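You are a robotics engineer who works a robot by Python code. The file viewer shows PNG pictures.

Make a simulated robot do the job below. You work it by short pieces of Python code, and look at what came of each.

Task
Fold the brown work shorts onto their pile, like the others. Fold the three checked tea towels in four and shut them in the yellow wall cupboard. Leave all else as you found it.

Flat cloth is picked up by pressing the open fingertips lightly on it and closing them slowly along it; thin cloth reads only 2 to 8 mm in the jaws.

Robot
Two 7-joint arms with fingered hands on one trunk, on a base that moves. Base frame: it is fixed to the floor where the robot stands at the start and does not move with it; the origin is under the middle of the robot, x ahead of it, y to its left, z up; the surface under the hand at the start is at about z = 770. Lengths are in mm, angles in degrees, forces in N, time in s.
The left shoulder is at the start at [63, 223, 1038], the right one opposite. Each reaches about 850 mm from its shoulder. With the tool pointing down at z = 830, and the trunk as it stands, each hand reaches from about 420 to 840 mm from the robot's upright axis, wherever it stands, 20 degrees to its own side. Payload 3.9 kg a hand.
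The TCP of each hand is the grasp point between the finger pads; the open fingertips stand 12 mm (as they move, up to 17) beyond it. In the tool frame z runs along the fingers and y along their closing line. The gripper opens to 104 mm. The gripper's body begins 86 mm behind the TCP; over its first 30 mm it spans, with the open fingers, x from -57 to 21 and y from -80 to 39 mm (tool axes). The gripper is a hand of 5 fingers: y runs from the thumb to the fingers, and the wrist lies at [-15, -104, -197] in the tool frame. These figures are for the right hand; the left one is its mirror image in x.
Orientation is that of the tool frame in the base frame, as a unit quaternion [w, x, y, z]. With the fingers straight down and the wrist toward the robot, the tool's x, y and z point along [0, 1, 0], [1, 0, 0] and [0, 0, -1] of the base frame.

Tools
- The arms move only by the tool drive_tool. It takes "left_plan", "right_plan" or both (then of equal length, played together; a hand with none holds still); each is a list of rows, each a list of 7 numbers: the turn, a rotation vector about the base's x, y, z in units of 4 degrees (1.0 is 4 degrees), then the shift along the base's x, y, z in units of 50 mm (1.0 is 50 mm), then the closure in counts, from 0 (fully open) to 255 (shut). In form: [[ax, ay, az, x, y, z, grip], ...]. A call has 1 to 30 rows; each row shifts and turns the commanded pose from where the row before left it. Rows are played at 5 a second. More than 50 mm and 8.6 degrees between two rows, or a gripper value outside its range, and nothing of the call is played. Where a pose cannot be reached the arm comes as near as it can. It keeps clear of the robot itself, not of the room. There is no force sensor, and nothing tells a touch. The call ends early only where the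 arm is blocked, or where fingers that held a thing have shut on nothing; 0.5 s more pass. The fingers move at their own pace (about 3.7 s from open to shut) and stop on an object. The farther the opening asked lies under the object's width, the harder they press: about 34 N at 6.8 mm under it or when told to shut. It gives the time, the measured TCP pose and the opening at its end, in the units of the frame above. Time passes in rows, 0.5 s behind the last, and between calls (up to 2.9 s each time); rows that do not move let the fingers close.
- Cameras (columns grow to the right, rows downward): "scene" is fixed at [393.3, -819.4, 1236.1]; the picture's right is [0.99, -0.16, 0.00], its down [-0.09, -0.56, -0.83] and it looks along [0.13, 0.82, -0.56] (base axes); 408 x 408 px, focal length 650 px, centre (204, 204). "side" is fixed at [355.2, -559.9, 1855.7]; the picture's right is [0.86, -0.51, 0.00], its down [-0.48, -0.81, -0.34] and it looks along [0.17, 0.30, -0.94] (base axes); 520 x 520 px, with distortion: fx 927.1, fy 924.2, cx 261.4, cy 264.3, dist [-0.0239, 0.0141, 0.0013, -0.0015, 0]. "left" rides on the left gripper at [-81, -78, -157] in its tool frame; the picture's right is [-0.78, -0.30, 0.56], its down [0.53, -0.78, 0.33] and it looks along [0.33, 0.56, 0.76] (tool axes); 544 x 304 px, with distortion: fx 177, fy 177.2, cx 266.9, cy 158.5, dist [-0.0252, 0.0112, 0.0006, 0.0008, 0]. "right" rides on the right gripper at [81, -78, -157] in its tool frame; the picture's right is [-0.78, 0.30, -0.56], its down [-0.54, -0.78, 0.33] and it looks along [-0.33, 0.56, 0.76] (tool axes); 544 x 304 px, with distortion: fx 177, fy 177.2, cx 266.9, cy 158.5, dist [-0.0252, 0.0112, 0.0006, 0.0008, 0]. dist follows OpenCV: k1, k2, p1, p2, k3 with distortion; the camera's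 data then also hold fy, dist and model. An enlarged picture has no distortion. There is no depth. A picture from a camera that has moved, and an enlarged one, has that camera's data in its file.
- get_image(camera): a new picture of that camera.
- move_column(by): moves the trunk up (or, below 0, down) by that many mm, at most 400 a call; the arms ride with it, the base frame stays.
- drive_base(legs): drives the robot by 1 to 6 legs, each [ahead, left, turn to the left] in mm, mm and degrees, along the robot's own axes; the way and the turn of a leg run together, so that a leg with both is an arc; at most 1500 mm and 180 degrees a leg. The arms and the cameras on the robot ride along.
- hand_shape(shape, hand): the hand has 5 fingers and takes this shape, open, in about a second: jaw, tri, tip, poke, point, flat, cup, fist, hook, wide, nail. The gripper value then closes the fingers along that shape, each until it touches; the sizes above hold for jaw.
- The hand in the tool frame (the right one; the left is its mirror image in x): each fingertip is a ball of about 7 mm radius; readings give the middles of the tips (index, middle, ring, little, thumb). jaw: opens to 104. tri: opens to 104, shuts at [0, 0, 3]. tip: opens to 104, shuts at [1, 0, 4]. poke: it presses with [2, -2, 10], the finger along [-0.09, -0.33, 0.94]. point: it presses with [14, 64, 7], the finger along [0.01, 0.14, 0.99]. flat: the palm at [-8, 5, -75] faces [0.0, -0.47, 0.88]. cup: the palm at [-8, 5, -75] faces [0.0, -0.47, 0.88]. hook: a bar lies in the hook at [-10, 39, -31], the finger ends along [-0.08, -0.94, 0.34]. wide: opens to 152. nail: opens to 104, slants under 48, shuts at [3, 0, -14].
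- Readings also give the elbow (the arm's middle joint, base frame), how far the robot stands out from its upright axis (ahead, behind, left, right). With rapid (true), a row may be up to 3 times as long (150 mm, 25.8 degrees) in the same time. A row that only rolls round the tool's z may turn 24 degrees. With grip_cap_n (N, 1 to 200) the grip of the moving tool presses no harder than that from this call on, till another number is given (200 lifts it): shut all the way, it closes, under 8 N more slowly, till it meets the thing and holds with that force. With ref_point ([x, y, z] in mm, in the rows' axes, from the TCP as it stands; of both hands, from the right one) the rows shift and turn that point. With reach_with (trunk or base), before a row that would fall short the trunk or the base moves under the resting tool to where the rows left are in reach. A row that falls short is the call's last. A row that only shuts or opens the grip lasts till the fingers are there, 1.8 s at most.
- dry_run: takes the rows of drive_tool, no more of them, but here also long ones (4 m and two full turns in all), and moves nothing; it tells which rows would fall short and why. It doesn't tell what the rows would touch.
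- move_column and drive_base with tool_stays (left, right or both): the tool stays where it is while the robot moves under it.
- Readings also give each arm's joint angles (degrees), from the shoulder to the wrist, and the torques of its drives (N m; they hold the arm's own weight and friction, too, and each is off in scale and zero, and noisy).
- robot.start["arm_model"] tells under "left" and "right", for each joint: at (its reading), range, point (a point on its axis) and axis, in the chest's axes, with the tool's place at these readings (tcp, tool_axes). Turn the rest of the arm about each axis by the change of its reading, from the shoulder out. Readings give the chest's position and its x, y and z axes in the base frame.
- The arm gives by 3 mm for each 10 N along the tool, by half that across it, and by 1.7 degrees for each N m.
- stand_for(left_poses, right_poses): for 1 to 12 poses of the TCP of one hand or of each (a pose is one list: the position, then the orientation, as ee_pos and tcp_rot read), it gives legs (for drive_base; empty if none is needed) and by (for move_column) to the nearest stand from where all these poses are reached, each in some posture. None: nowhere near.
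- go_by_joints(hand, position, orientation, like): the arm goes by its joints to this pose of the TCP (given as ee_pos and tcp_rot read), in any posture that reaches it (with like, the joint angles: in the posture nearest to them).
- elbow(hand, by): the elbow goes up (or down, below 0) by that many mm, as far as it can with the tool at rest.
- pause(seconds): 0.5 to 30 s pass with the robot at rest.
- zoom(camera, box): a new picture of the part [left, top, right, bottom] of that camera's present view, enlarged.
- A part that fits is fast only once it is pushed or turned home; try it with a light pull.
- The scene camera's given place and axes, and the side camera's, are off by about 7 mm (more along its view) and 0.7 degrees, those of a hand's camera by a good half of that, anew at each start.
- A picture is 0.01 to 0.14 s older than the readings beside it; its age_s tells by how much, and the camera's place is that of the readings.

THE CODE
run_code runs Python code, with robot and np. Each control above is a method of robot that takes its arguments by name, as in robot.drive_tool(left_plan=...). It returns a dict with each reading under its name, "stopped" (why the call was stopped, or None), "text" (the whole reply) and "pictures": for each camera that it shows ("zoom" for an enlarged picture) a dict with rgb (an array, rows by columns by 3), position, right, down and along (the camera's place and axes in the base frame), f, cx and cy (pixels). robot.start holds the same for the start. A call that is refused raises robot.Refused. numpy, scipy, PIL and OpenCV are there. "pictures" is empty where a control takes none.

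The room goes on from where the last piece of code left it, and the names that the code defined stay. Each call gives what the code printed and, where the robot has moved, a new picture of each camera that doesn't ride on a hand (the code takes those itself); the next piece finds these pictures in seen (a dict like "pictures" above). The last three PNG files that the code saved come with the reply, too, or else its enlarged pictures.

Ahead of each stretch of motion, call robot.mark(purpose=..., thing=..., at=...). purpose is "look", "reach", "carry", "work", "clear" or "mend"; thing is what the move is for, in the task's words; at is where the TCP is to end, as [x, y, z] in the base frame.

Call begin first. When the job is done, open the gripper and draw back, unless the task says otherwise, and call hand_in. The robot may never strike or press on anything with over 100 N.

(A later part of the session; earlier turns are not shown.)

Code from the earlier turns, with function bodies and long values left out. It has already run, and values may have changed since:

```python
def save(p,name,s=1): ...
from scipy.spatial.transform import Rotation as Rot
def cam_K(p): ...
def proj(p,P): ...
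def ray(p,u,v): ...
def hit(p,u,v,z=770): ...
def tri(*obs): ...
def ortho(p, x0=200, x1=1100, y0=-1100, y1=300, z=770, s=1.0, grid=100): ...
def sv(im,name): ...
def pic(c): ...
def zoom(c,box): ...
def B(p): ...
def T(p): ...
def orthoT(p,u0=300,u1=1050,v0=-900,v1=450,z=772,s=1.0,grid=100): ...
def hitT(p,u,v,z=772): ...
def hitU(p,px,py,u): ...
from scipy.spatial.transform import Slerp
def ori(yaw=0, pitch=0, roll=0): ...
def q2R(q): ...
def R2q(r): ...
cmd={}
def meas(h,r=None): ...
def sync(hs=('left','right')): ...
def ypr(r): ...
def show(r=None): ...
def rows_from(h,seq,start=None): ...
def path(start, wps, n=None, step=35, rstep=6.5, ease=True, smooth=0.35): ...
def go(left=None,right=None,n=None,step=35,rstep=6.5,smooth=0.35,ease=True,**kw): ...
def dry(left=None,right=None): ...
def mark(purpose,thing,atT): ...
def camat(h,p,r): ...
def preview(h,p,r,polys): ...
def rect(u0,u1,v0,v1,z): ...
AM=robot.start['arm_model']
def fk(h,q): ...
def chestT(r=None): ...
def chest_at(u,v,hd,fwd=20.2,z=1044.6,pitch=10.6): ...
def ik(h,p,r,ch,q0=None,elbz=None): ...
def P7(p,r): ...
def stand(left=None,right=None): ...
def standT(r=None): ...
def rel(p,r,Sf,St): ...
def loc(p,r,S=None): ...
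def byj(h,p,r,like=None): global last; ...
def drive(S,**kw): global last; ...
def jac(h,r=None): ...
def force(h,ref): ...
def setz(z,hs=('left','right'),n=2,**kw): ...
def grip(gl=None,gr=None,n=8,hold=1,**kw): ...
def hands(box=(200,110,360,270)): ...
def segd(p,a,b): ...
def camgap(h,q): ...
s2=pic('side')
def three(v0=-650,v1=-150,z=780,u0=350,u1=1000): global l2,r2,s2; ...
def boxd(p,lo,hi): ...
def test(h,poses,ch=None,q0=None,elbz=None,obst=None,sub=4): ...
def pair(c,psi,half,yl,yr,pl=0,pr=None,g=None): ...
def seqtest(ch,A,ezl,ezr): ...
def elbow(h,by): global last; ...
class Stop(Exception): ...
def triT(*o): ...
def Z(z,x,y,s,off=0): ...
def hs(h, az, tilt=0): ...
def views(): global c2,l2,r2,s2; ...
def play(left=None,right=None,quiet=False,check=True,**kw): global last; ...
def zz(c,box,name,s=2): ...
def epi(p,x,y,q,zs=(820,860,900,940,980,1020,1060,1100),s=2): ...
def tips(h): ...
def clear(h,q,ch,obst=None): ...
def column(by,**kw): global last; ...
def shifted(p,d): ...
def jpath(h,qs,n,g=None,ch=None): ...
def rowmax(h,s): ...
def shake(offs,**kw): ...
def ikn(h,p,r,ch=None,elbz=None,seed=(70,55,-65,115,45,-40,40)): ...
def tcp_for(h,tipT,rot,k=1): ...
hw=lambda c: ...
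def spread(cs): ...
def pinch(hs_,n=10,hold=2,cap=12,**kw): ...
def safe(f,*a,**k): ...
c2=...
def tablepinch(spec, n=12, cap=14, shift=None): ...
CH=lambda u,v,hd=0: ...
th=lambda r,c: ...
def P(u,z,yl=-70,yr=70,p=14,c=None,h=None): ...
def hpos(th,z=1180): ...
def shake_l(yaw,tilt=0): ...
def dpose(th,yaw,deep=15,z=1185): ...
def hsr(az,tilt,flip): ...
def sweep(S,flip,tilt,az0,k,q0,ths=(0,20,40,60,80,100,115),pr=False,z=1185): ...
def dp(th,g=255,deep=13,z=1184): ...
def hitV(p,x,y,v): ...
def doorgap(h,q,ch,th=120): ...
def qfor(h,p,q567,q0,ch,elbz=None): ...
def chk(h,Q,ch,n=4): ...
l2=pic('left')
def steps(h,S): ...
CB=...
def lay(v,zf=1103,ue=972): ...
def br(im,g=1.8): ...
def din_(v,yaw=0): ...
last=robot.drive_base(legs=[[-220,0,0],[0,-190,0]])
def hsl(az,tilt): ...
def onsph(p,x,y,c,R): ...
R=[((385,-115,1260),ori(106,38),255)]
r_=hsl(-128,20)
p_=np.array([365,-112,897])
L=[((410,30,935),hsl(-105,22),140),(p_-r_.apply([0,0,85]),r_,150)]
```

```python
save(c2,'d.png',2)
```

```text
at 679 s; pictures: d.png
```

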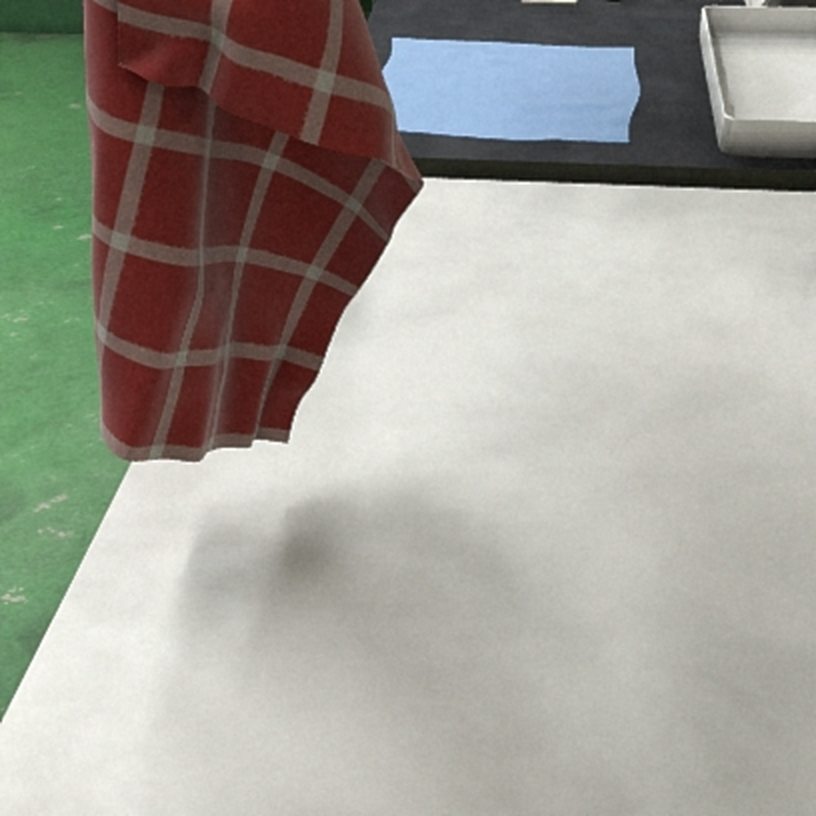

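```python
mark('reach','red tea towel, second corner',(385,-90,895))
go(left=L,right=R,n=14)
views()
z1=zz('left',[230,100,450,290],'c.png',2)
```

```text
t 683.0 stopped: None
  left [414.6 -49.3 926. ] ypr [-37.9  -0.3 -69.9] w 43.0 err [ 0.5 -0.3 -0.1] elb [149.5 221.1 980. ] q [ 44.3  24.3 -31.4  62.2 110.6 -77.8  -5.3]
  right [ 385.2 -115.8 1259.6] ypr [106.2  38.2   0.3] w 0.0 err [ 0.2 -0.8 -0.4] elb [ 254.  -414.8 1150. ] q [ 81.3  13.1 -30.9  67.7 117.4 -89.5 -43.5]
  base [ -84.5 -130.3] 0.1 chest [-103.9 -127.9 1191.3] trunk [-305.0, 87.0]
at 683 s; pictures: scene, side, a.png, b.png, c.png
```

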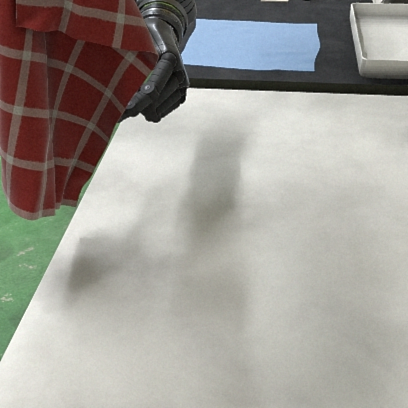

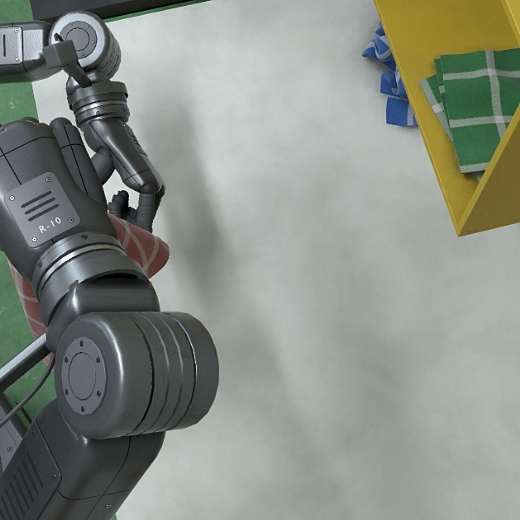

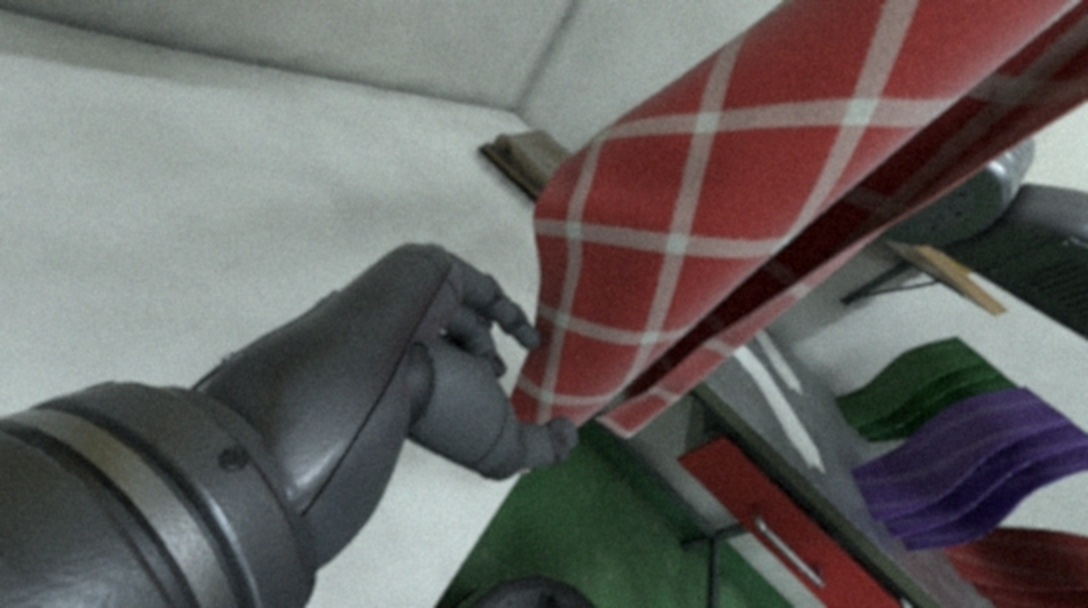

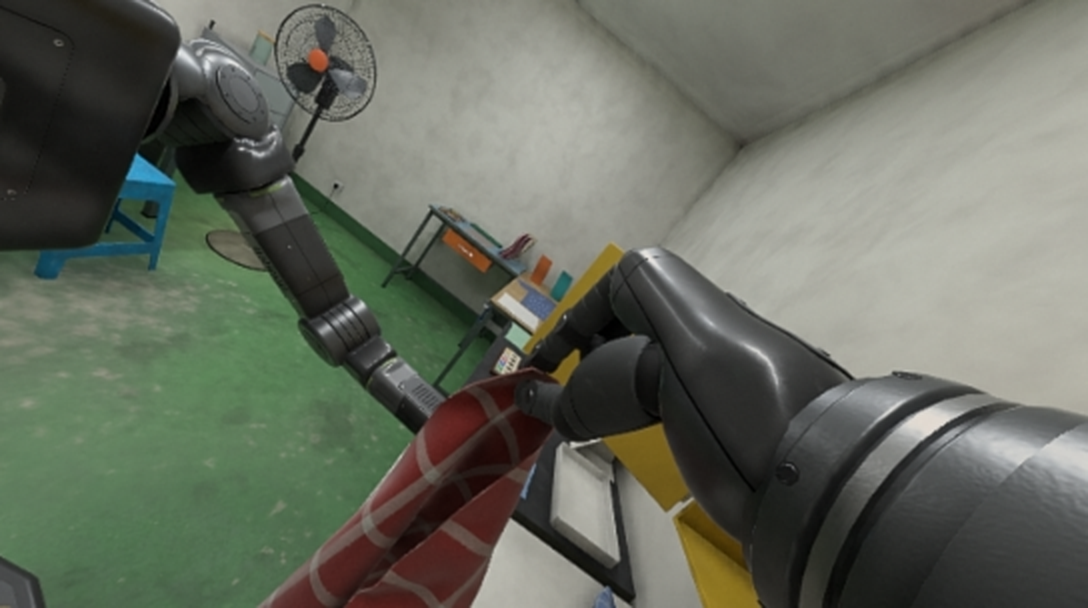

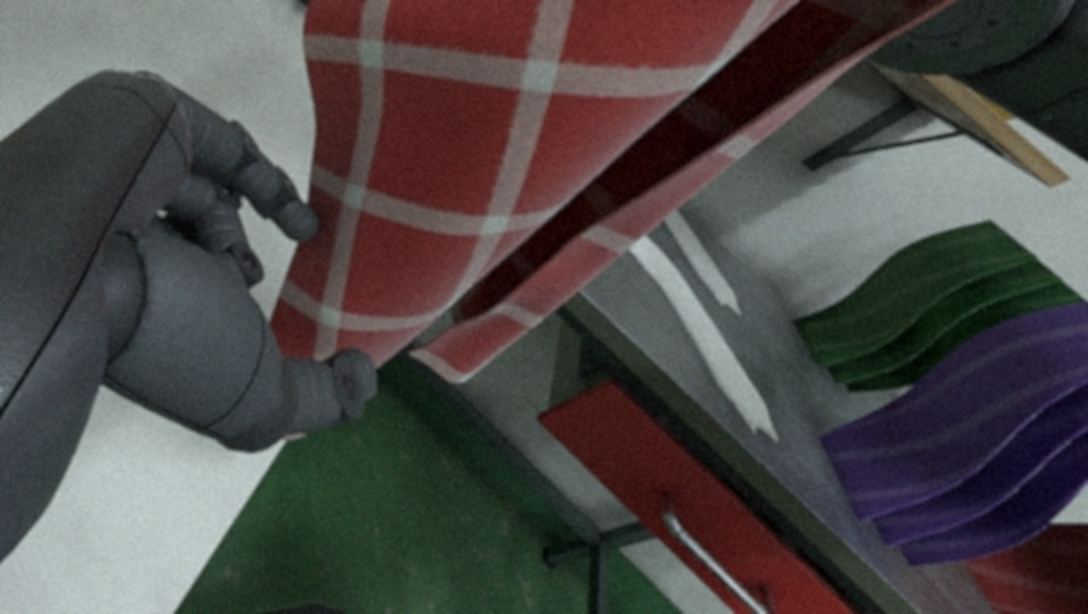

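```python
Pc=tips('right')[[0,4]].mean(0); print(Pc)
z1=zz('left',[270,180,370,240],'c.png',2)
print(z1['rgb'].shape)
zz('scene',[0,0,220,220],'d.png',2)
print(tips('left'))
```

```text
[ 384.6 -116.2 1255.8]
(307, 544, 3)
[[434.1 -69.6 923.9]
 [440.4  -9.4 933.8]
 [446.9   1.9 922. ]
 [452.1  11.2 914. ]
 [388.7 -33.2 924.4]]
at 683 s; pictures: c.png, d.png
```

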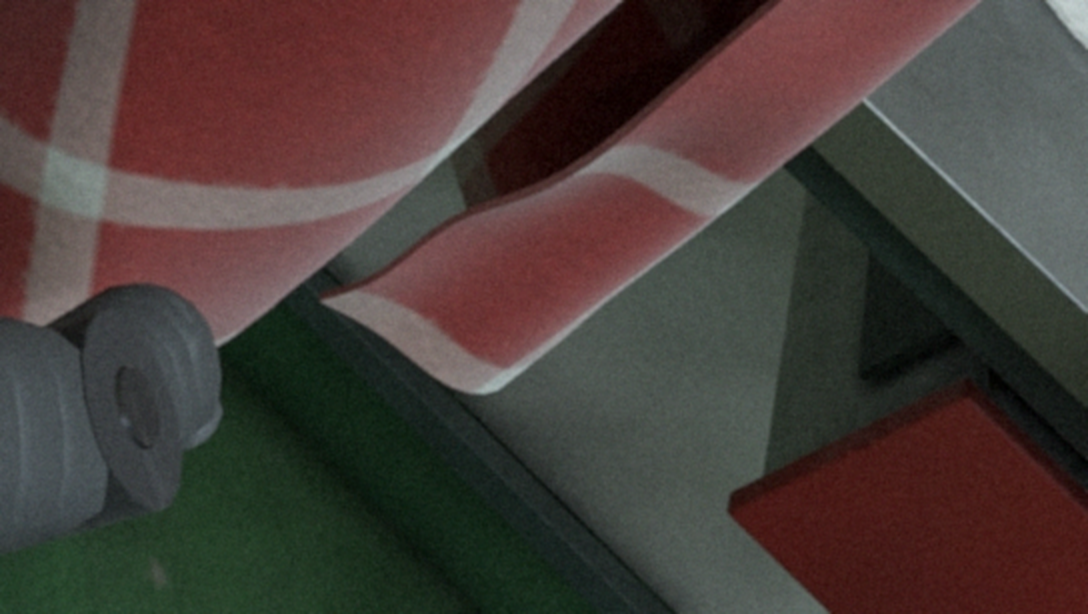

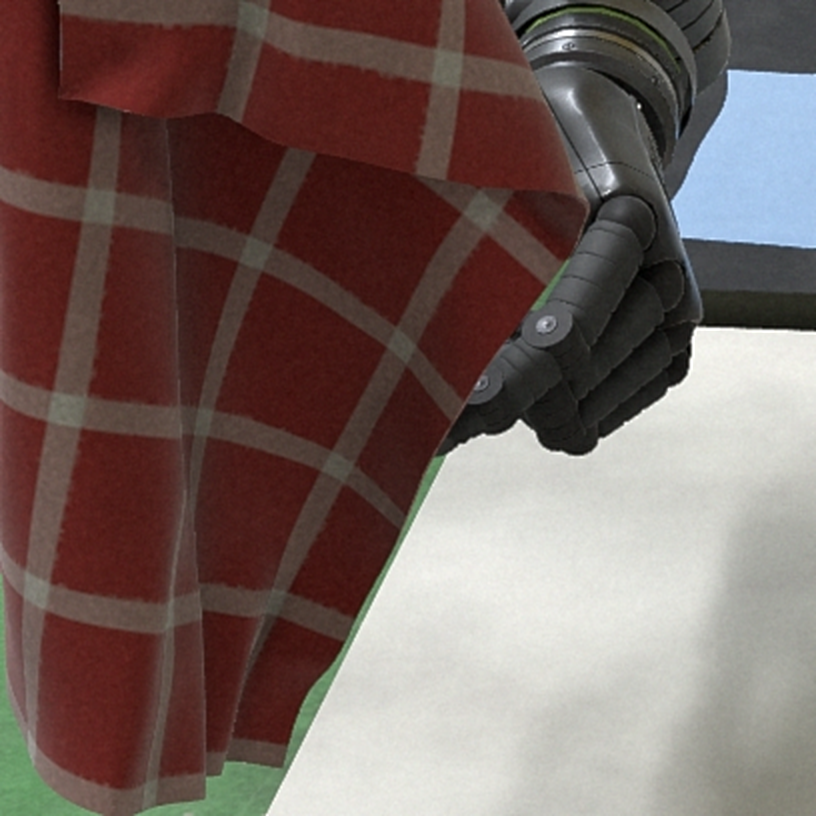

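```python
for nm,(x,y),Rr in [('C2',(322,299),373),('C2',(322,299),377),('bend',(478,394),374.5),('edge1',(595,162),373-45),('bend1',(725,200),373-44)]:
    print(nm,onsph(z1,x/2,y/2,Pc,Rr))
print(T(z1['position']))
# triangulate with the previous picture's estimate, moved with right hand
```

```text
C2 (array([ 475.4,  236.9, 1177.1]), array([ 358.9, -114.3,  883.7]))
C2 (array([ 476.9,  241.6, 1181. ]), array([ 357.3, -119. ,  879.8]))
bend (array([ 490. ,  232.3, 1168.1]), array([ 331.4, -122.1,  885.1]))
edge1 (array([ 453.1,  163.8, 1099.2]), array([ 351.1, -119.9,  929.5]))
bend1 (array([ 456.7,  161.5, 1094.8]), array([ 331.7, -133.4,  931.5]))
[ 427.6   92.9 1056.8]
at 683 s; pictures: none, as the robot has not moved
```

```python
zs=zoom('scene',[0,0,220,220])
Sx={'A':(483,210),'B':(400,345),'C':(340,468),'D':(270,600),'E':(255,252),'F':(200,420),'G':(165,610),'H':(103,205),'I':(65,410),'J':(35,592)}
Lx={'a':(573,230),'b':(563,320),'c':(545,398),'d':(676,243),'e':(653,337),'f':(707,122),'g':(862,112)}
for k,(x,y) in Lx.items():
    out=[]
    for K,(X,Y) in Sx.items():
        r_=triT((l2,x/2,y/2),(zs,X/2,Y/2))
        out.append((K,r_))
    try:
        out.sort(key=lambda t:np.max(t[1][1]))
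        print(k,[(K,np.round(r_[0]),np.round(r_[1],1)) for K,r_ in out[:3]])
    except Exception as e: print(out[0]); break
```

```text
a [('A', array([457., -74., 993.]), array([1.8, 1.8])), ('B', array([ 455., -124.,  976.]), array([8.2, 8.2])), ('C', array([ 456., -166.,  962.]), array([14.5, 14.5]))]
b [('B', array([430., -72., 952.]), array([2., 2.])), ('C', array([ 425., -108.,  931.]), array([2.9, 2.9])), ('D', array([ 420., -146.,  909.]), array([8.6, 8.6]))]
c [('C', array([406., -64., 908.]), array([2.5, 2.5])), ('D', array([396., -96., 880.]), array([2.7, 2.7])), ('B', array([414., -33., 935.]), array([6.7, 6.7]))]
d [('J', array([ 403., -262.,  981.]), array([0.5, 0.5])), ('E', array([ 414., -136., 1006.]), array([2.8, 2.8])), ('I', array([ 401., -214.,  995.]), array([6.4, 6.4]))]
e [('J', array([ 365., -183.,  932.]), array([0.2, 0.2])), ('E', array([392., -74., 979.]), array([2.6, 2.6])), ('F', array([ 385., -123.,  955.]), array([7.1, 7.1]))]
f [('I', array([ 461., -357., 1070.]), array([2.3, 2.3])), ('J', array([ 469., -403., 1068.]), array([2.7, 2.7])), ('E', array([ 460., -271., 1064.]), array([3.9, 3.9]))]
g [('H', array([ 400., -208., 1082.]), array([37.1, 37.1])), ('E', array([ 412., -170., 1066.]), array([47.4, 47.4])), ('I', array([ 403., -274., 1082.]), array([53.8, 53.8]))]
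at 683 s; pictures: 1161_zoom.png
```

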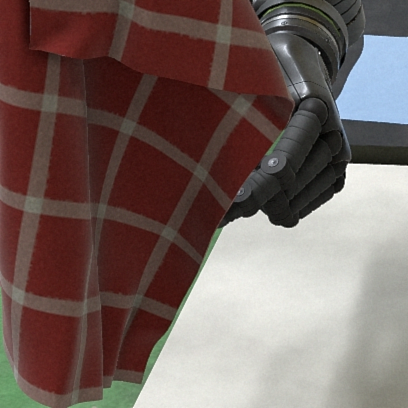

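```python
Mx={'a':(192,229),'b':(241,229),'c':(290,229),'d':(192,180),'e':(241,180),'f':(143,180),'g':(143,131)}
for k,(x,y) in Lx.items():
    m=Mx[k]; Rr=np.hypot(m[0]-10,m[1]-10)
    print(k,round(Rr),onsph(l2,x/2,y/2,Pc,Rr-3)[1])
z2=zz('left',[240,130,400,250],'c.png',2)
```

```text
a 285 [458.9 -96.2 984.7]
b 318 [428.1 -83.7 945.2]
c 355 [403.3 -65.8 907.4]
d 249 [ 412.4 -120.  1011.3]
e 287 [385.8 -91.4 973.1]
f 216 [ 439.   -50.9 1060.6]
g 180 [ 406.1  -63.7 1088.3]
at 683 s; pictures: c.png
```

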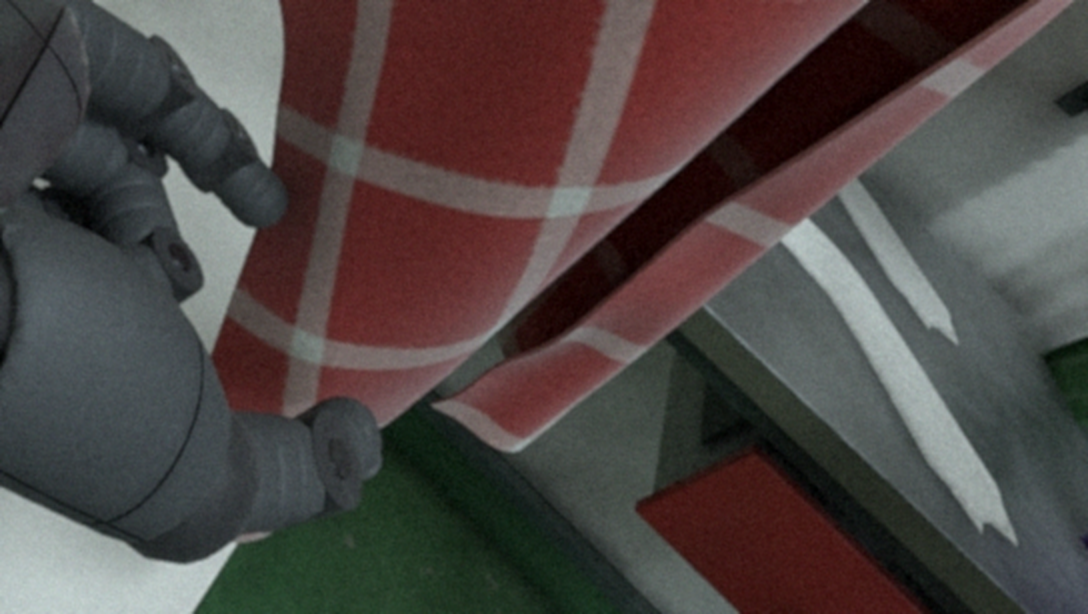

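```python
L=[((372,-18,918),hsl(-118,20),160),((322,-42,906),hsl(-108,20),170),((318,-78,902),hsl(-108,20),170),((348,-86,901),hsl(-116,20),170)]
test('left',L)
S=path(cmd['left'],L,12); print(steps('left',S))
```

```text
l [372. -18. 918.] e 0.0 q [ 29.  34. -26.  83. 110. -66.   2.] elb [ 76. 275. 953.] cam 107 cup/table [262 111]
   l [322. -42. 906.] e 0.0 q [ 14.  39. -24. 103. 102. -48.  13.] elb [  6. 296. 939.] cam 107 cup/table [320 101]
   l [318. -78. 902.] e 0.0 q [ 15.  36. -28. 105.  96. -44.  17.] elb [ 13. 282. 930.] cam 107 cup/table [371  97]
   l [348. -86. 901.] e 0.0 q [ 25.  30. -30.  92. 102. -55.   9.] elb [ 62. 255. 932.] cam 107 cup/table [332  94]
(np.float64(3.7), np.float64(17.6))
at 683 s; pictures: none, as the robot has not moved
```

```python
play(left=S)
views(); z2=zz('left',[220,130,380,250],'c.png',2); print(tips('left'))
```

```text
t 686.3 stopped: None
  left [348.  -86.5 901.2] ypr [-26.6   0.6 -70. ] w 35.5 err [ 0.  -0.5  0.2] elb [ 62.1 257.3 935. ] q [ 25.3  31.5 -31.3  91.8 103.6 -54.3   8. ]
  right [ 384.6 -115.7 1259.5] ypr [106.2  38.2   0.3] w 0.0 err [-0.4 -0.7 -0.5] elb [ 254.  -414.8 1150. ] q [ 81.5  13.1 -30.8  67.6 117.4 -89.5 -43.4]
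  base [ -84.5 -130.3] 0.1 chest [-104.2 -127.9 1189.8] trunk [-305.0, 87.0]
[[ 368.  -101.   899.7]
 [ 364.8  -42.6  910.2]
 [ 368.8  -29.7  897. ]
 [ 371.5  -19.6  887.3]
 [ 324.6  -78.6  900.2]]
at 687 s; pictures: scene, side, a.png, b.png, c.png
```

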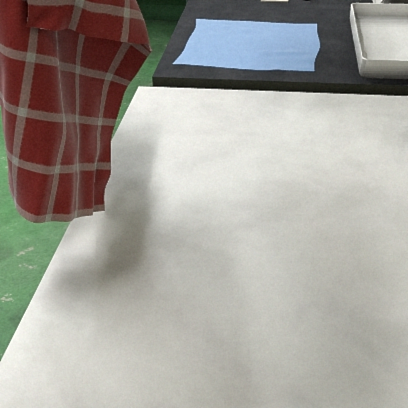

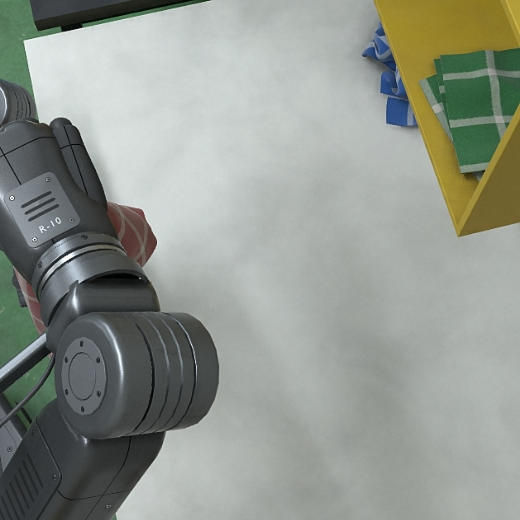

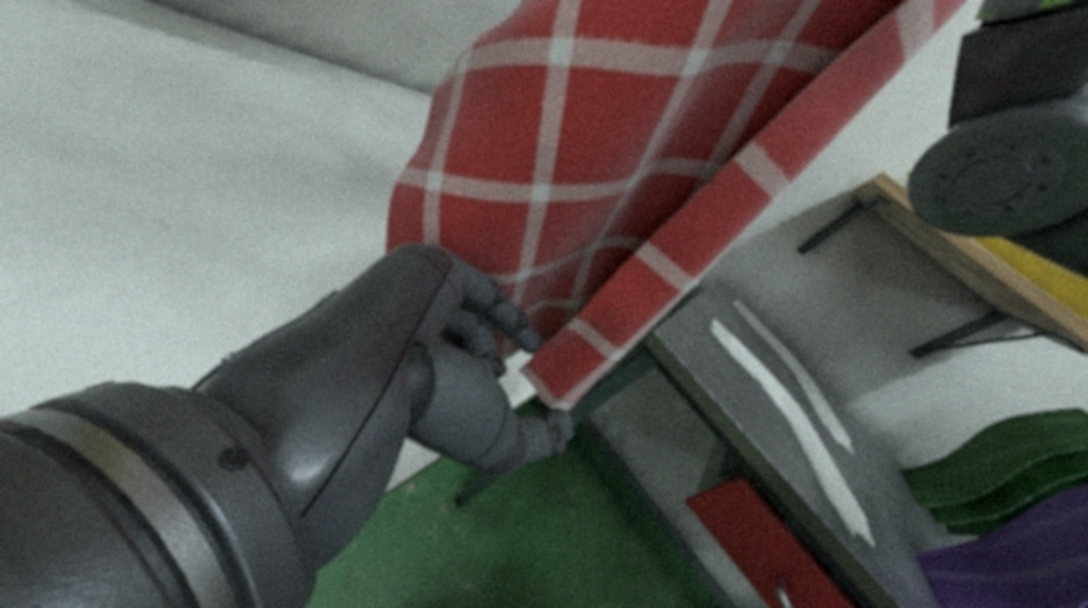

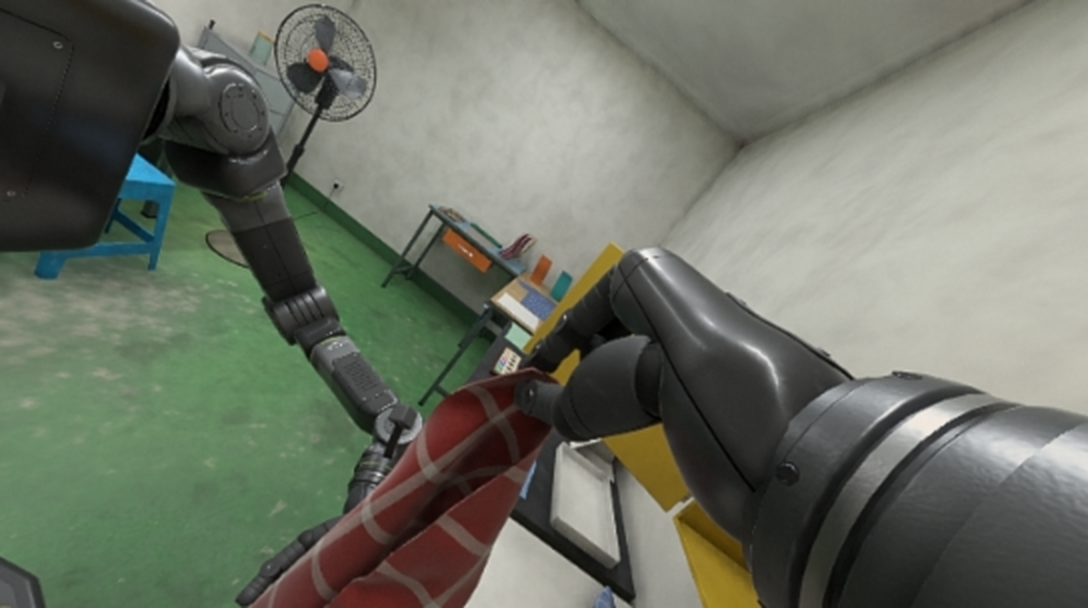

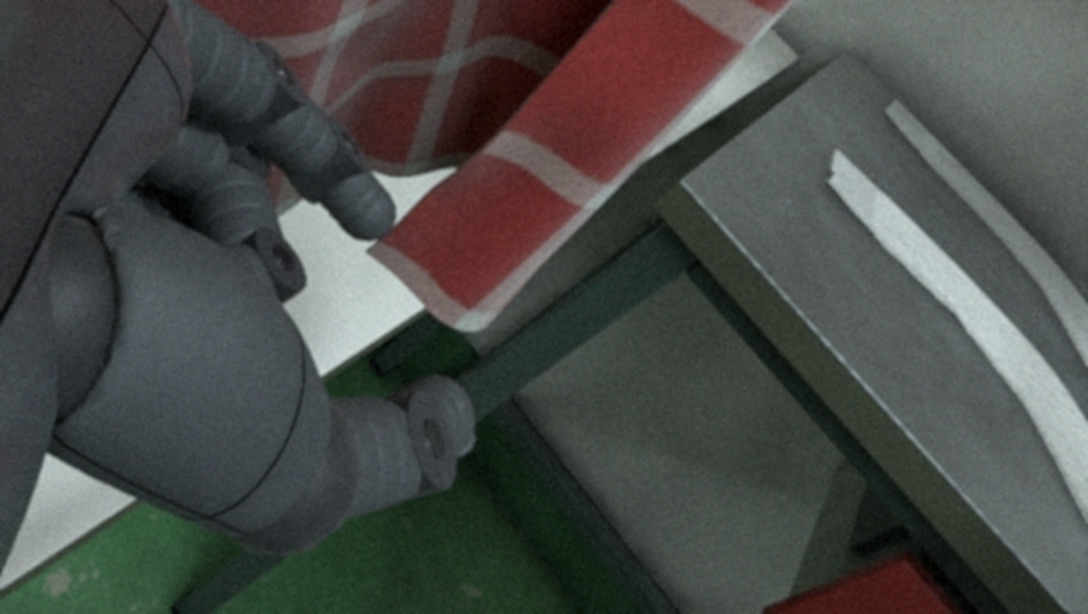

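```python
for nm,(x,y),Rr in [('C2',(368,250),373),('C2',(368,250),377),('bend',(472,330),374.5),('edge1',(495,140),373-45),('bend1',(608,200),373-44)]:
    print(nm,onsph(z2,x/2,y/2,Pc,Rr)[1])
print(T(z2['position']))
```

```text
C2 [ 366.  -116.5  883.2]
C2 [ 367.  -121.2  879.2]
bend [ 334.5 -127.4  884.8]
edge1 [ 363.9 -123.   928.5]
bend1 [ 337.8 -140.7  931.1]
[ 330.5   55.8 1031.2]
at 687 s; pictures: none, as the robot has not moved
```

```python
L=[((359,-97,900),hsl(-120,20),170),((361,-114,899),hsl(-128,20),172),((355,-122,899),hsl(-135,20),180)]
test('left',L)
go(left=L,n=7,smooth=0.15)
z2=zz('left',[220,130,380,250],'c.png',2); print(tips('left'))
```

```text
l [359. -97. 900.] e 0.0 q [ 30.  28. -33.  85. 105. -59.   5.] elb [ 87. 242. 937.] cam 107 cup/table [314  93]
   l [ 361. -114.  899.] e 0.0 q [ 36.  24. -35.  77. 107. -67.  -0.] elb [117. 218. 944.] cam 107 cup/table [295  92]
   l [ 355. -122.  899.] e 0.0 q [ 39.  21. -37.  71. 109. -73.  -4.] elb [136. 202. 951.] cam 107 cup/table [287  92]
t 691.4 stopped: None
  left [ 355.3 -122.8  899.5] ypr [-45.3   0.6 -70.1] w 17.2 err [ 0.3 -0.8  0.5] elb [132.6 200.6 951. ] q [ 38.8  20.8 -36.7  71.4 108.6 -73.3  -3.9]
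  right [ 384.6 -116.  1259.4] ypr [106.2  38.3   0.3] w 0.0 err [-0.4 -1.  -0.6] elb [ 254.  -414.8 1149. ] q [ 81.5  13.1 -30.8  67.7 117.4 -89.5 -43.4]
  base [ -84.5 -130.3] 0.1 chest [-103.9 -128.1 1189.8] trunk [-305.0, 87.0]
[[ 360.9 -131.6  899.4]
 [ 390.5  -81.   910.5]
 [ 397.9  -70.1  897.1]
 [ 403.2  -63.7  888.7]
 [ 348.  -117.8  900.2]]
at 692 s; pictures: scene, side, c.png
```

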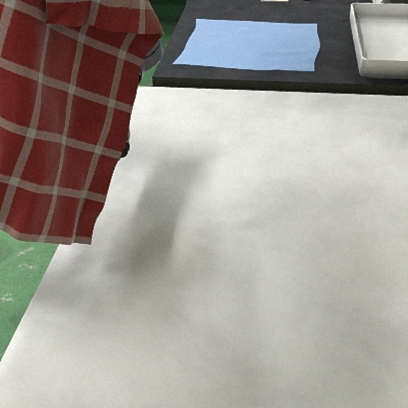

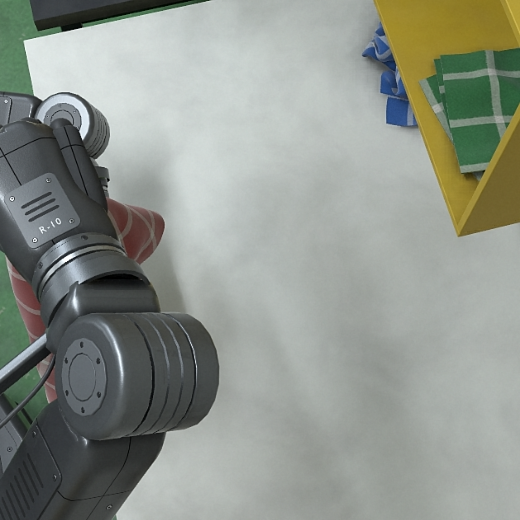

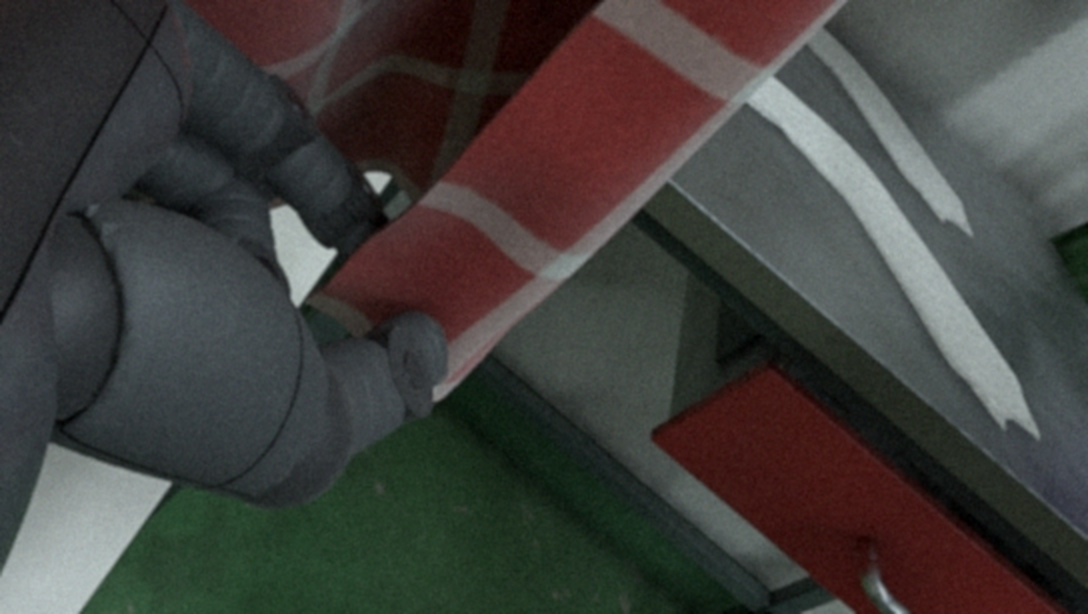

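```python
for nm,(x,y),Rr in [('C2',(308,302),373),('edge1',(425,195),373-45)]:
    print(nm,onsph(z2,x/2,y/2,Pc,Rr)[1])
safe(grip,gl=255,n=4,hold=1,grip_cap_n=14)
z2=zz('left',[240,160,320,220],'c.png',2); print(tips('left'))
```

```text
C2 [ 367.9 -128.   883.3]
edge1 [ 366.1 -125.7  928.4]
t 697.5 stopped: None
  left [ 354.4 -121.8  899.4] ypr [-45.3   0.6 -70.1] w 7.5 err [-0.6  0.2  0.4] elb [132.3 201.6 951. ] q [ 38.6  21.  -36.6  71.8 108.6 -73.3  -3.8]
  right [ 384.8 -116.  1259.4] ypr [106.2  38.3   0.3] w 0.0 err [-0.2 -1.  -0.6] elb [ 254.  -414.8 1149. ] q [ 81.5  13.1 -30.8  67.7 117.4 -89.5 -43.4]
  base [ -84.5 -130.3] 0.1 chest [-103.8 -128.2 1189.8] trunk [-305.0, 87.0]
[[ 355.9 -129.3  902.6]
 [ 394.1  -79.2  911. ]
 [ 401.1  -69.2  898. ]
 [ 405.5  -60.9  888.6]
 [ 349.2 -118.9  901.2]]
at 698 s; pictures: scene, side, c.png
```

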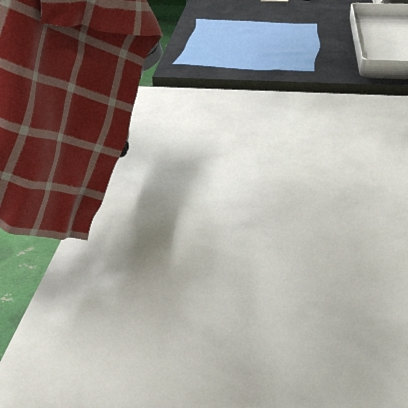

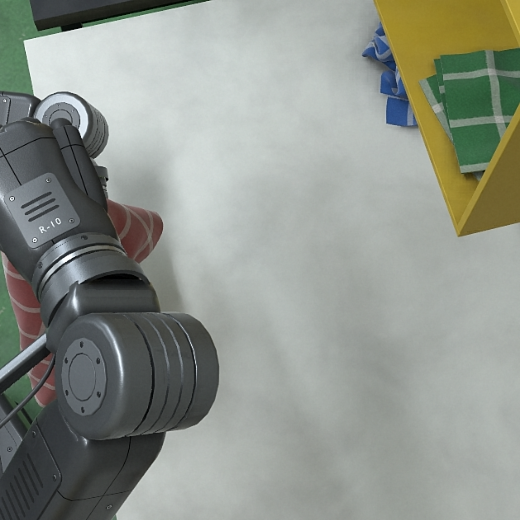

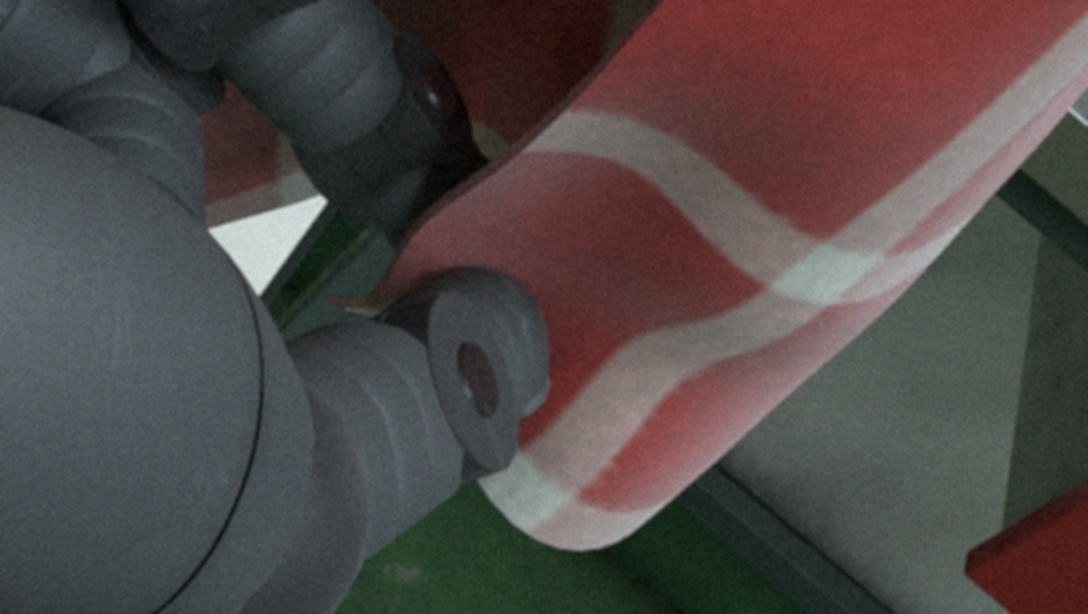

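```python
print(np.linalg.norm(tips('right')[0]-tips('right')[4]))
def test2(h,poses,ch=None,q0=None,elbz=None,obst=None,sub=4):
    ch=ch or chestT(); q=np.array(q0 if q0 is not None else last[h+'_joint angles'])
    t,Rm,_=fk(h,q); cur=(ch[1]@t+ch[0],Rot.from_matrix(ch[1]@Rm),0)
    for x in poses:
        cl=[];cg=[];em=0;dg=[]
        for p,r,_ in path(cur,[(x[0],x[1],0)],sub,ease=False,smooth=0):
            q,e,pts=ik(h,p,r,ch,q,elbz); cl.append(clear(h,q,ch,obst or CB)); cg.append(camgap(h,q)); em=max(em,e); dg.append(doorgap(h,q,ch))
        cur=(p,r,0)
        print('  ',h[0],np.round(p),'e',round(em,1),'q',np.round(q),'elb',np.round(pts[3]),'cam',round(min(cg)),'cup/table',np.min(cl,0),'door',np.round(np.min(dg)))
    return q
R=[((335,-215,1235),ori(60,25),255),((305,-345,1050),ori(0,10),255),((305,-352,965),ori(0,5),255),((480,-352,880),ori(0,0),255),((660,-352,840),ori(0,5),255),((468,-352,792),ori(0,38),255)]
L=[((318,-35,975),ori(-25,5,-40),255),((305,5,1050),ori(0,10),255),((305,10,965),ori(0,5),255),((480,10,880),ori(0,0),255),((660,10,840),ori(0,5),255),((468,10,792),ori(0,38),255)]
test2('right',R); test2('left',L)
```

```text
12.03993355463398
   r [ 335. -215. 1235.] e 0.0 q [ 76.  42. -31. 115.  90. -78.   9.] elb [ 183. -559. 1140.] cam 98 cup/table [292 242] door 400
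   r [ 305. -345. 1050.] e 5.9 q [  42.   42.  -20.  142.   41. -113.   48.] elb [ 112. -564. 1015.] cam 107 cup/table [393 130] door 518
   r [ 305. -352.  965.] e 4.8 q [  21.   35.  -13.  141.   26. -106.   36.] elb [  45. -533.  940.] cam 107 cup/table [436  55] door 589
   r [ 480. -352.  880.] e 0.0 q [ 36.  25. -23.  95.  22. -83.  24.] elb [ 123. -479.  953.] cam 107 cup/table [291  55] door 501
   r [ 660. -352.  840.] e 0.0 q [ 66.   7. -26.  24.  22. -44.   6.] elb [ 238. -379. 1066.] cam 107 cup/table [188  80] door 435
   r [ 468. -352.  792.] e 0.0 q [  3.  12.  -9.  97. -13. -24.  26.] elb [ -34. -416.  870.] cam 107 cup/table [242  -1] door 467
   l [318. -35. 975.] e 0.0 q [ 31.  47. -30. 122.  73. -60.  37.] elb [ 61. 330. 995.] cam 107 cup/table [320 125] door 168
   l [ 305.    5. 1050.] e 0.0 q [  67.   38.  -54.  141.   41. -113.   74.] elb [ 181.  289. 1087.] cam 107 cup/table [373 249] door 159
   l [305.  10. 965.] e 0.0 q [  57.   43.  -61.  138.   32. -103.   73.] elb [ 145.  308. 1051.] cam 107 cup/table [405 247] door 167
   l [480.  10. 880.] e 0.0 q [ 59.  32. -64.  94.  33. -76.  55.] elb [ 181.  255. 1041.] cam 107 cup/table [243 153] door 174
   l [660.  10. 840.] e 0.0 q [ 73.  -0. -60.  15.  42. -39.  22.] elb [ 248.   79. 1093.] cam 107 cup/table [132 111] door 157
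   l [468.  10. 792.] e 0.0 q [ 23.  29. -53.  95. -39. -48.  81.] elb [ 54. 240. 918.] cam 107 cup/table [184  35] door 197
at 698 s; pictures: none, as the robot has not moved
```

```python
R=[((345,-190,1215),ori(60,25),255),((330,-285,1030),ori(0,2),255),((330,-292,965),ori(0,0),255),((480,-292,880),ori(0,5),255),((650,-292,840),ori(0,18),255),((468,-292,792),ori(0,38),255)]
L=[((330,0,965),ori(-25,3,-40),255),((330,65,1030),ori(0,2),255),((330,70,965),ori(0,0),255),((480,70,880),ori(0,5),255),((650,70,840),ori(0,18),255),((468,70,792),ori(0,38),255)]
test2('right',R); test2('left',L)
print(AM['right']['range'])
```

```text
r [ 345. -190. 1215.] e 0.0 q [ 74.  39. -33. 116.  85. -76.  10.] elb [ 193. -544. 1128.] cam 98 cup/table [289 237] door 393
   r [ 330. -285. 1030.] e 0.0 q [  64.   44.  -50.  133.   47. -106.   66.] elb [ 161. -563. 1085.] cam 107 cup/table [370 200] door 481
   r [ 330. -292.  965.] e 0.0 q [ 55.  47. -55. 132.  40. -98.  66.] elb [ 133. -577. 1060.] cam 107 cup/table [386 175] door 518
   r [ 480. -292.  880.] e 0.0 q [ 54.  37. -60.  98.  28. -72.  55.] elb [ 159. -532. 1033.] cam 107 cup/table [273 148] door 457
   r [ 650. -292.  840.] e 0.0 q [ 61.  17. -62.  50.  20. -38.  47.] elb [ 216. -429. 1038.] cam 107 cup/table [187 104] door 404
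   r [ 468. -292.  792.] e 0.0 q [ 23.  33. -52.  96. -38. -46.  84.] elb [  49. -515.  930.] cam 107 cup/table [230  35] door 437
   l [330.   0. 965.] e 0.0 q [ 31.  51. -28. 116.  82. -60.  29.] elb [  53.  344. 1008.] cam 107 cup/table [316 123] door 144
   l [ 330.   65. 1030.] e 0.0 q [  57.   47.  -42.  133.   48. -106.   60.] elb [ 136.  327. 1068.] cam 107 cup/table [353 234] door 174
   l [330.  70. 965.] e 0.0 q [ 48.  50. -45. 132.  41. -97.  59.] elb [ 106.  337. 1045.] cam 107 cup/table [371 242] door 207
   l [480.  70. 880.] e 0.0 q [ 49.  38. -52.  99.  28. -72.  48.] elb [ 139.  287. 1016.] cam 107 cup/table [251 151] door 168
   l [650.  70. 840.] e 0.0 q [ 59.  19. -55.  50.  21. -38.  39.] elb [ 206.  186. 1027.] cam 107 cup/table [157 104] door 145
   l [468.  70. 792.] e 0.0 q [ 14.  30. -37.  96. -36. -37.  72.] elb [ 11. 250. 909.] cam 107 cup/table [205  35] door 176
[[-66.0, 170.0], [-23.0, 147.0], [-147.0, 147.0], [2.0, 144.0], [-164.0, 164.0], [-115.0, 115.0], [-172.0, 172.0]]
at 698 s; pictures: none, as the robot has not moved
```

```python
mark('work','red tea towel: spread by its long edge',(330,65,1040))
R=[((335,-185,1225),ori(62,22),255),((328,-285,1040),ori(0,2),255)]
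L=[((325,-15,975),ori(-25,3,-40),255),((328,65,1040),ori(0,2),255)]
n=24
def two(h,wps,ns):
    # same timing for both hands: ns rows per leg
    P=[cmd[h]]+[(np.array(w[0],float),w[1],w[2]) for w in wps]
    s=np.concatenate([[0],np.cumsum(ns)]).astype(float); N=int(s[-1])
    t=np.arange(1,N+1)/N; t=(t-0.35*np.sin(2*np.pi*t)/(2*np.pi))*N; t=np.clip(t,0,N)
    sl=Slerp(s,Rot.concatenate([p[1] for p in P])); X=np.array([p[0] for p in P])
    f=lambda tt: np.array([np.interp(tt,s,X[:,k]) for k in range(3)])
    out=[]
    for tt in t:
        w=min(1.5,tt,N-tt); out.append((np.mean([f(tt+a*w) for a in np.linspace(-1,1,7)],0),sl(tt),float(np.interp(tt,s,[p[2] for p in P]))))
    return out
SR=two('right',R,[10,13]); SL=two('left',L,[10,13])
print([round(np.linalg.norm(a[0]-b[0])) for a,b in zip(SR,SL)],steps('right',SR),steps('left',SL))
safe(play,left=SL,right=SR)
views()
```

```text
[355, 348, 340, 333, 326, 319, 312, 307, 304, 300, 295, 289, 285, 284, 287, 292, 299, 307, 315, 324, 333, 341, 350] (np.float64(6.7), np.float64(21.6)) (np.float64(4.9), np.float64(16.7))
t 703.1 stopped: None
  left [ 327.8   65.4 1040.6] ypr [0.2 2.1 0.3] w 6.2 err [-0.2  0.4  0.6] elb [ 135.1  332.5 1090. ] q [  61.9   48.9  -45.   133.5   50.8 -104.5   61.8]
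  right [ 327.6 -285.8 1039.8] ypr [-0.2  2.1 -0. ] w 0.0 err [-0.4 -0.8 -0.2] elb [ 162.7 -574.4 1116. ] q [  70.9   46.1  -56.5  133.1   51.5 -103.7   70.3]
  base [ -84.5 -130.3] 0.1 chest [-105.4 -128.2 1190.4] trunk [-305.0, 87.0]
at 703 s; pictures: scene, side, a.png, b.png
```

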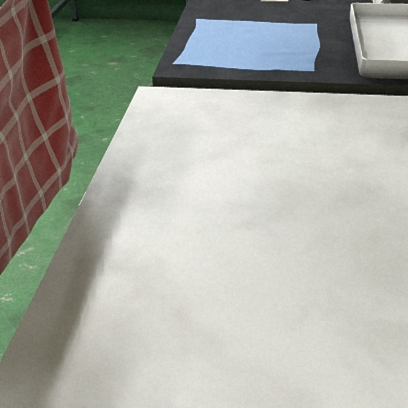

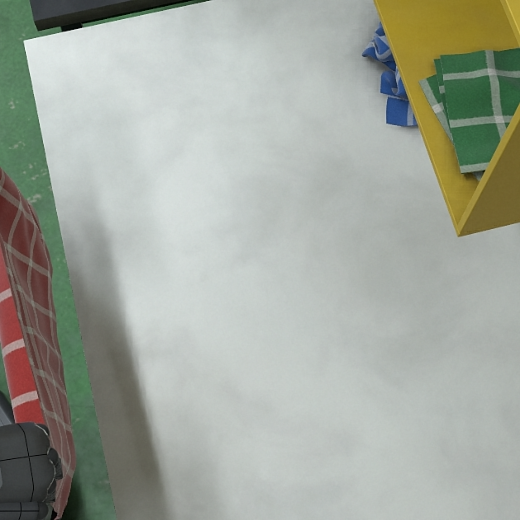

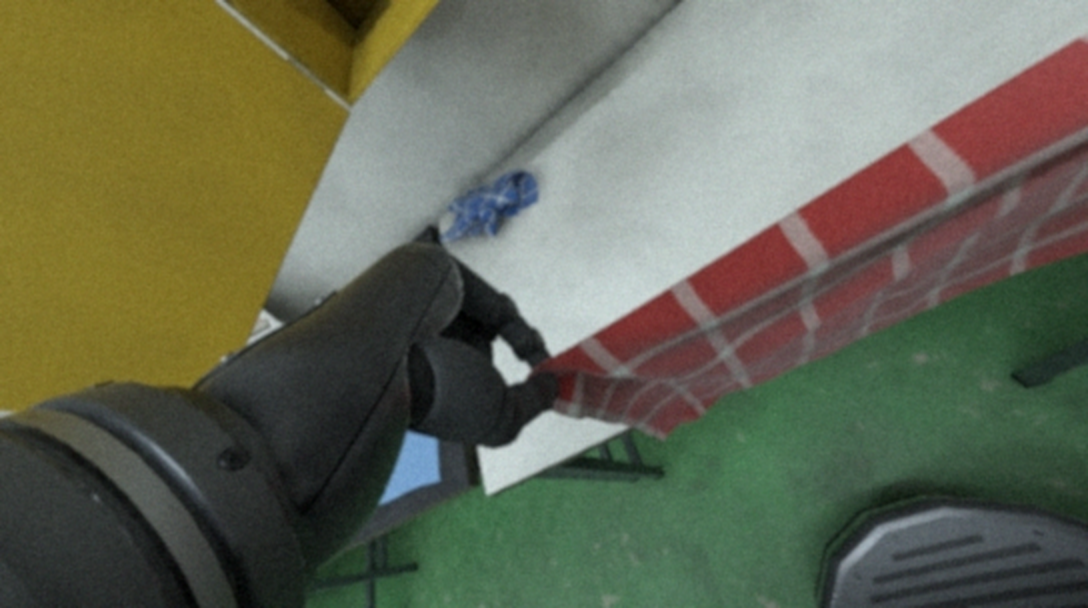

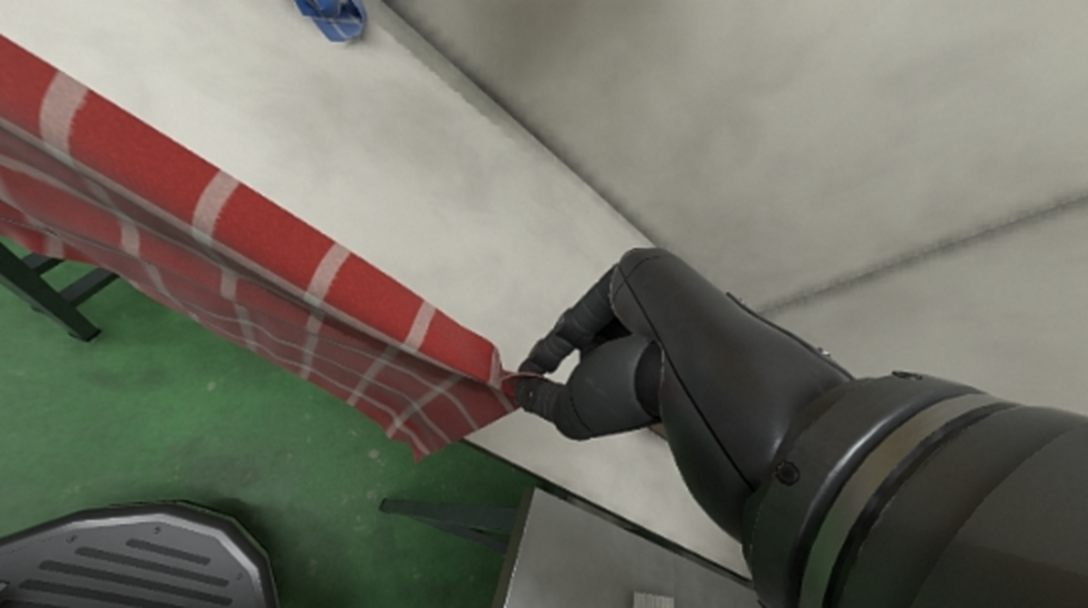

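```python
zr=zz('right',[190,140,300,220],'a.png',2); zl=zz('left',[245,140,365,230],'b.png',2); zs=zz('side',[0,150,200,520],'c.png',2)
print(tips('left')[[0,4]],tips('right')[[0,4]])
```

```text
[[ 334.3   61.  1037.9]
 [ 323.3   65.1 1039.4]] [[ 331.  -283.5 1036.8]
 [ 319.9 -285.8 1037. ]]
at 705 s; pictures: a.png, b.png, c.png
```

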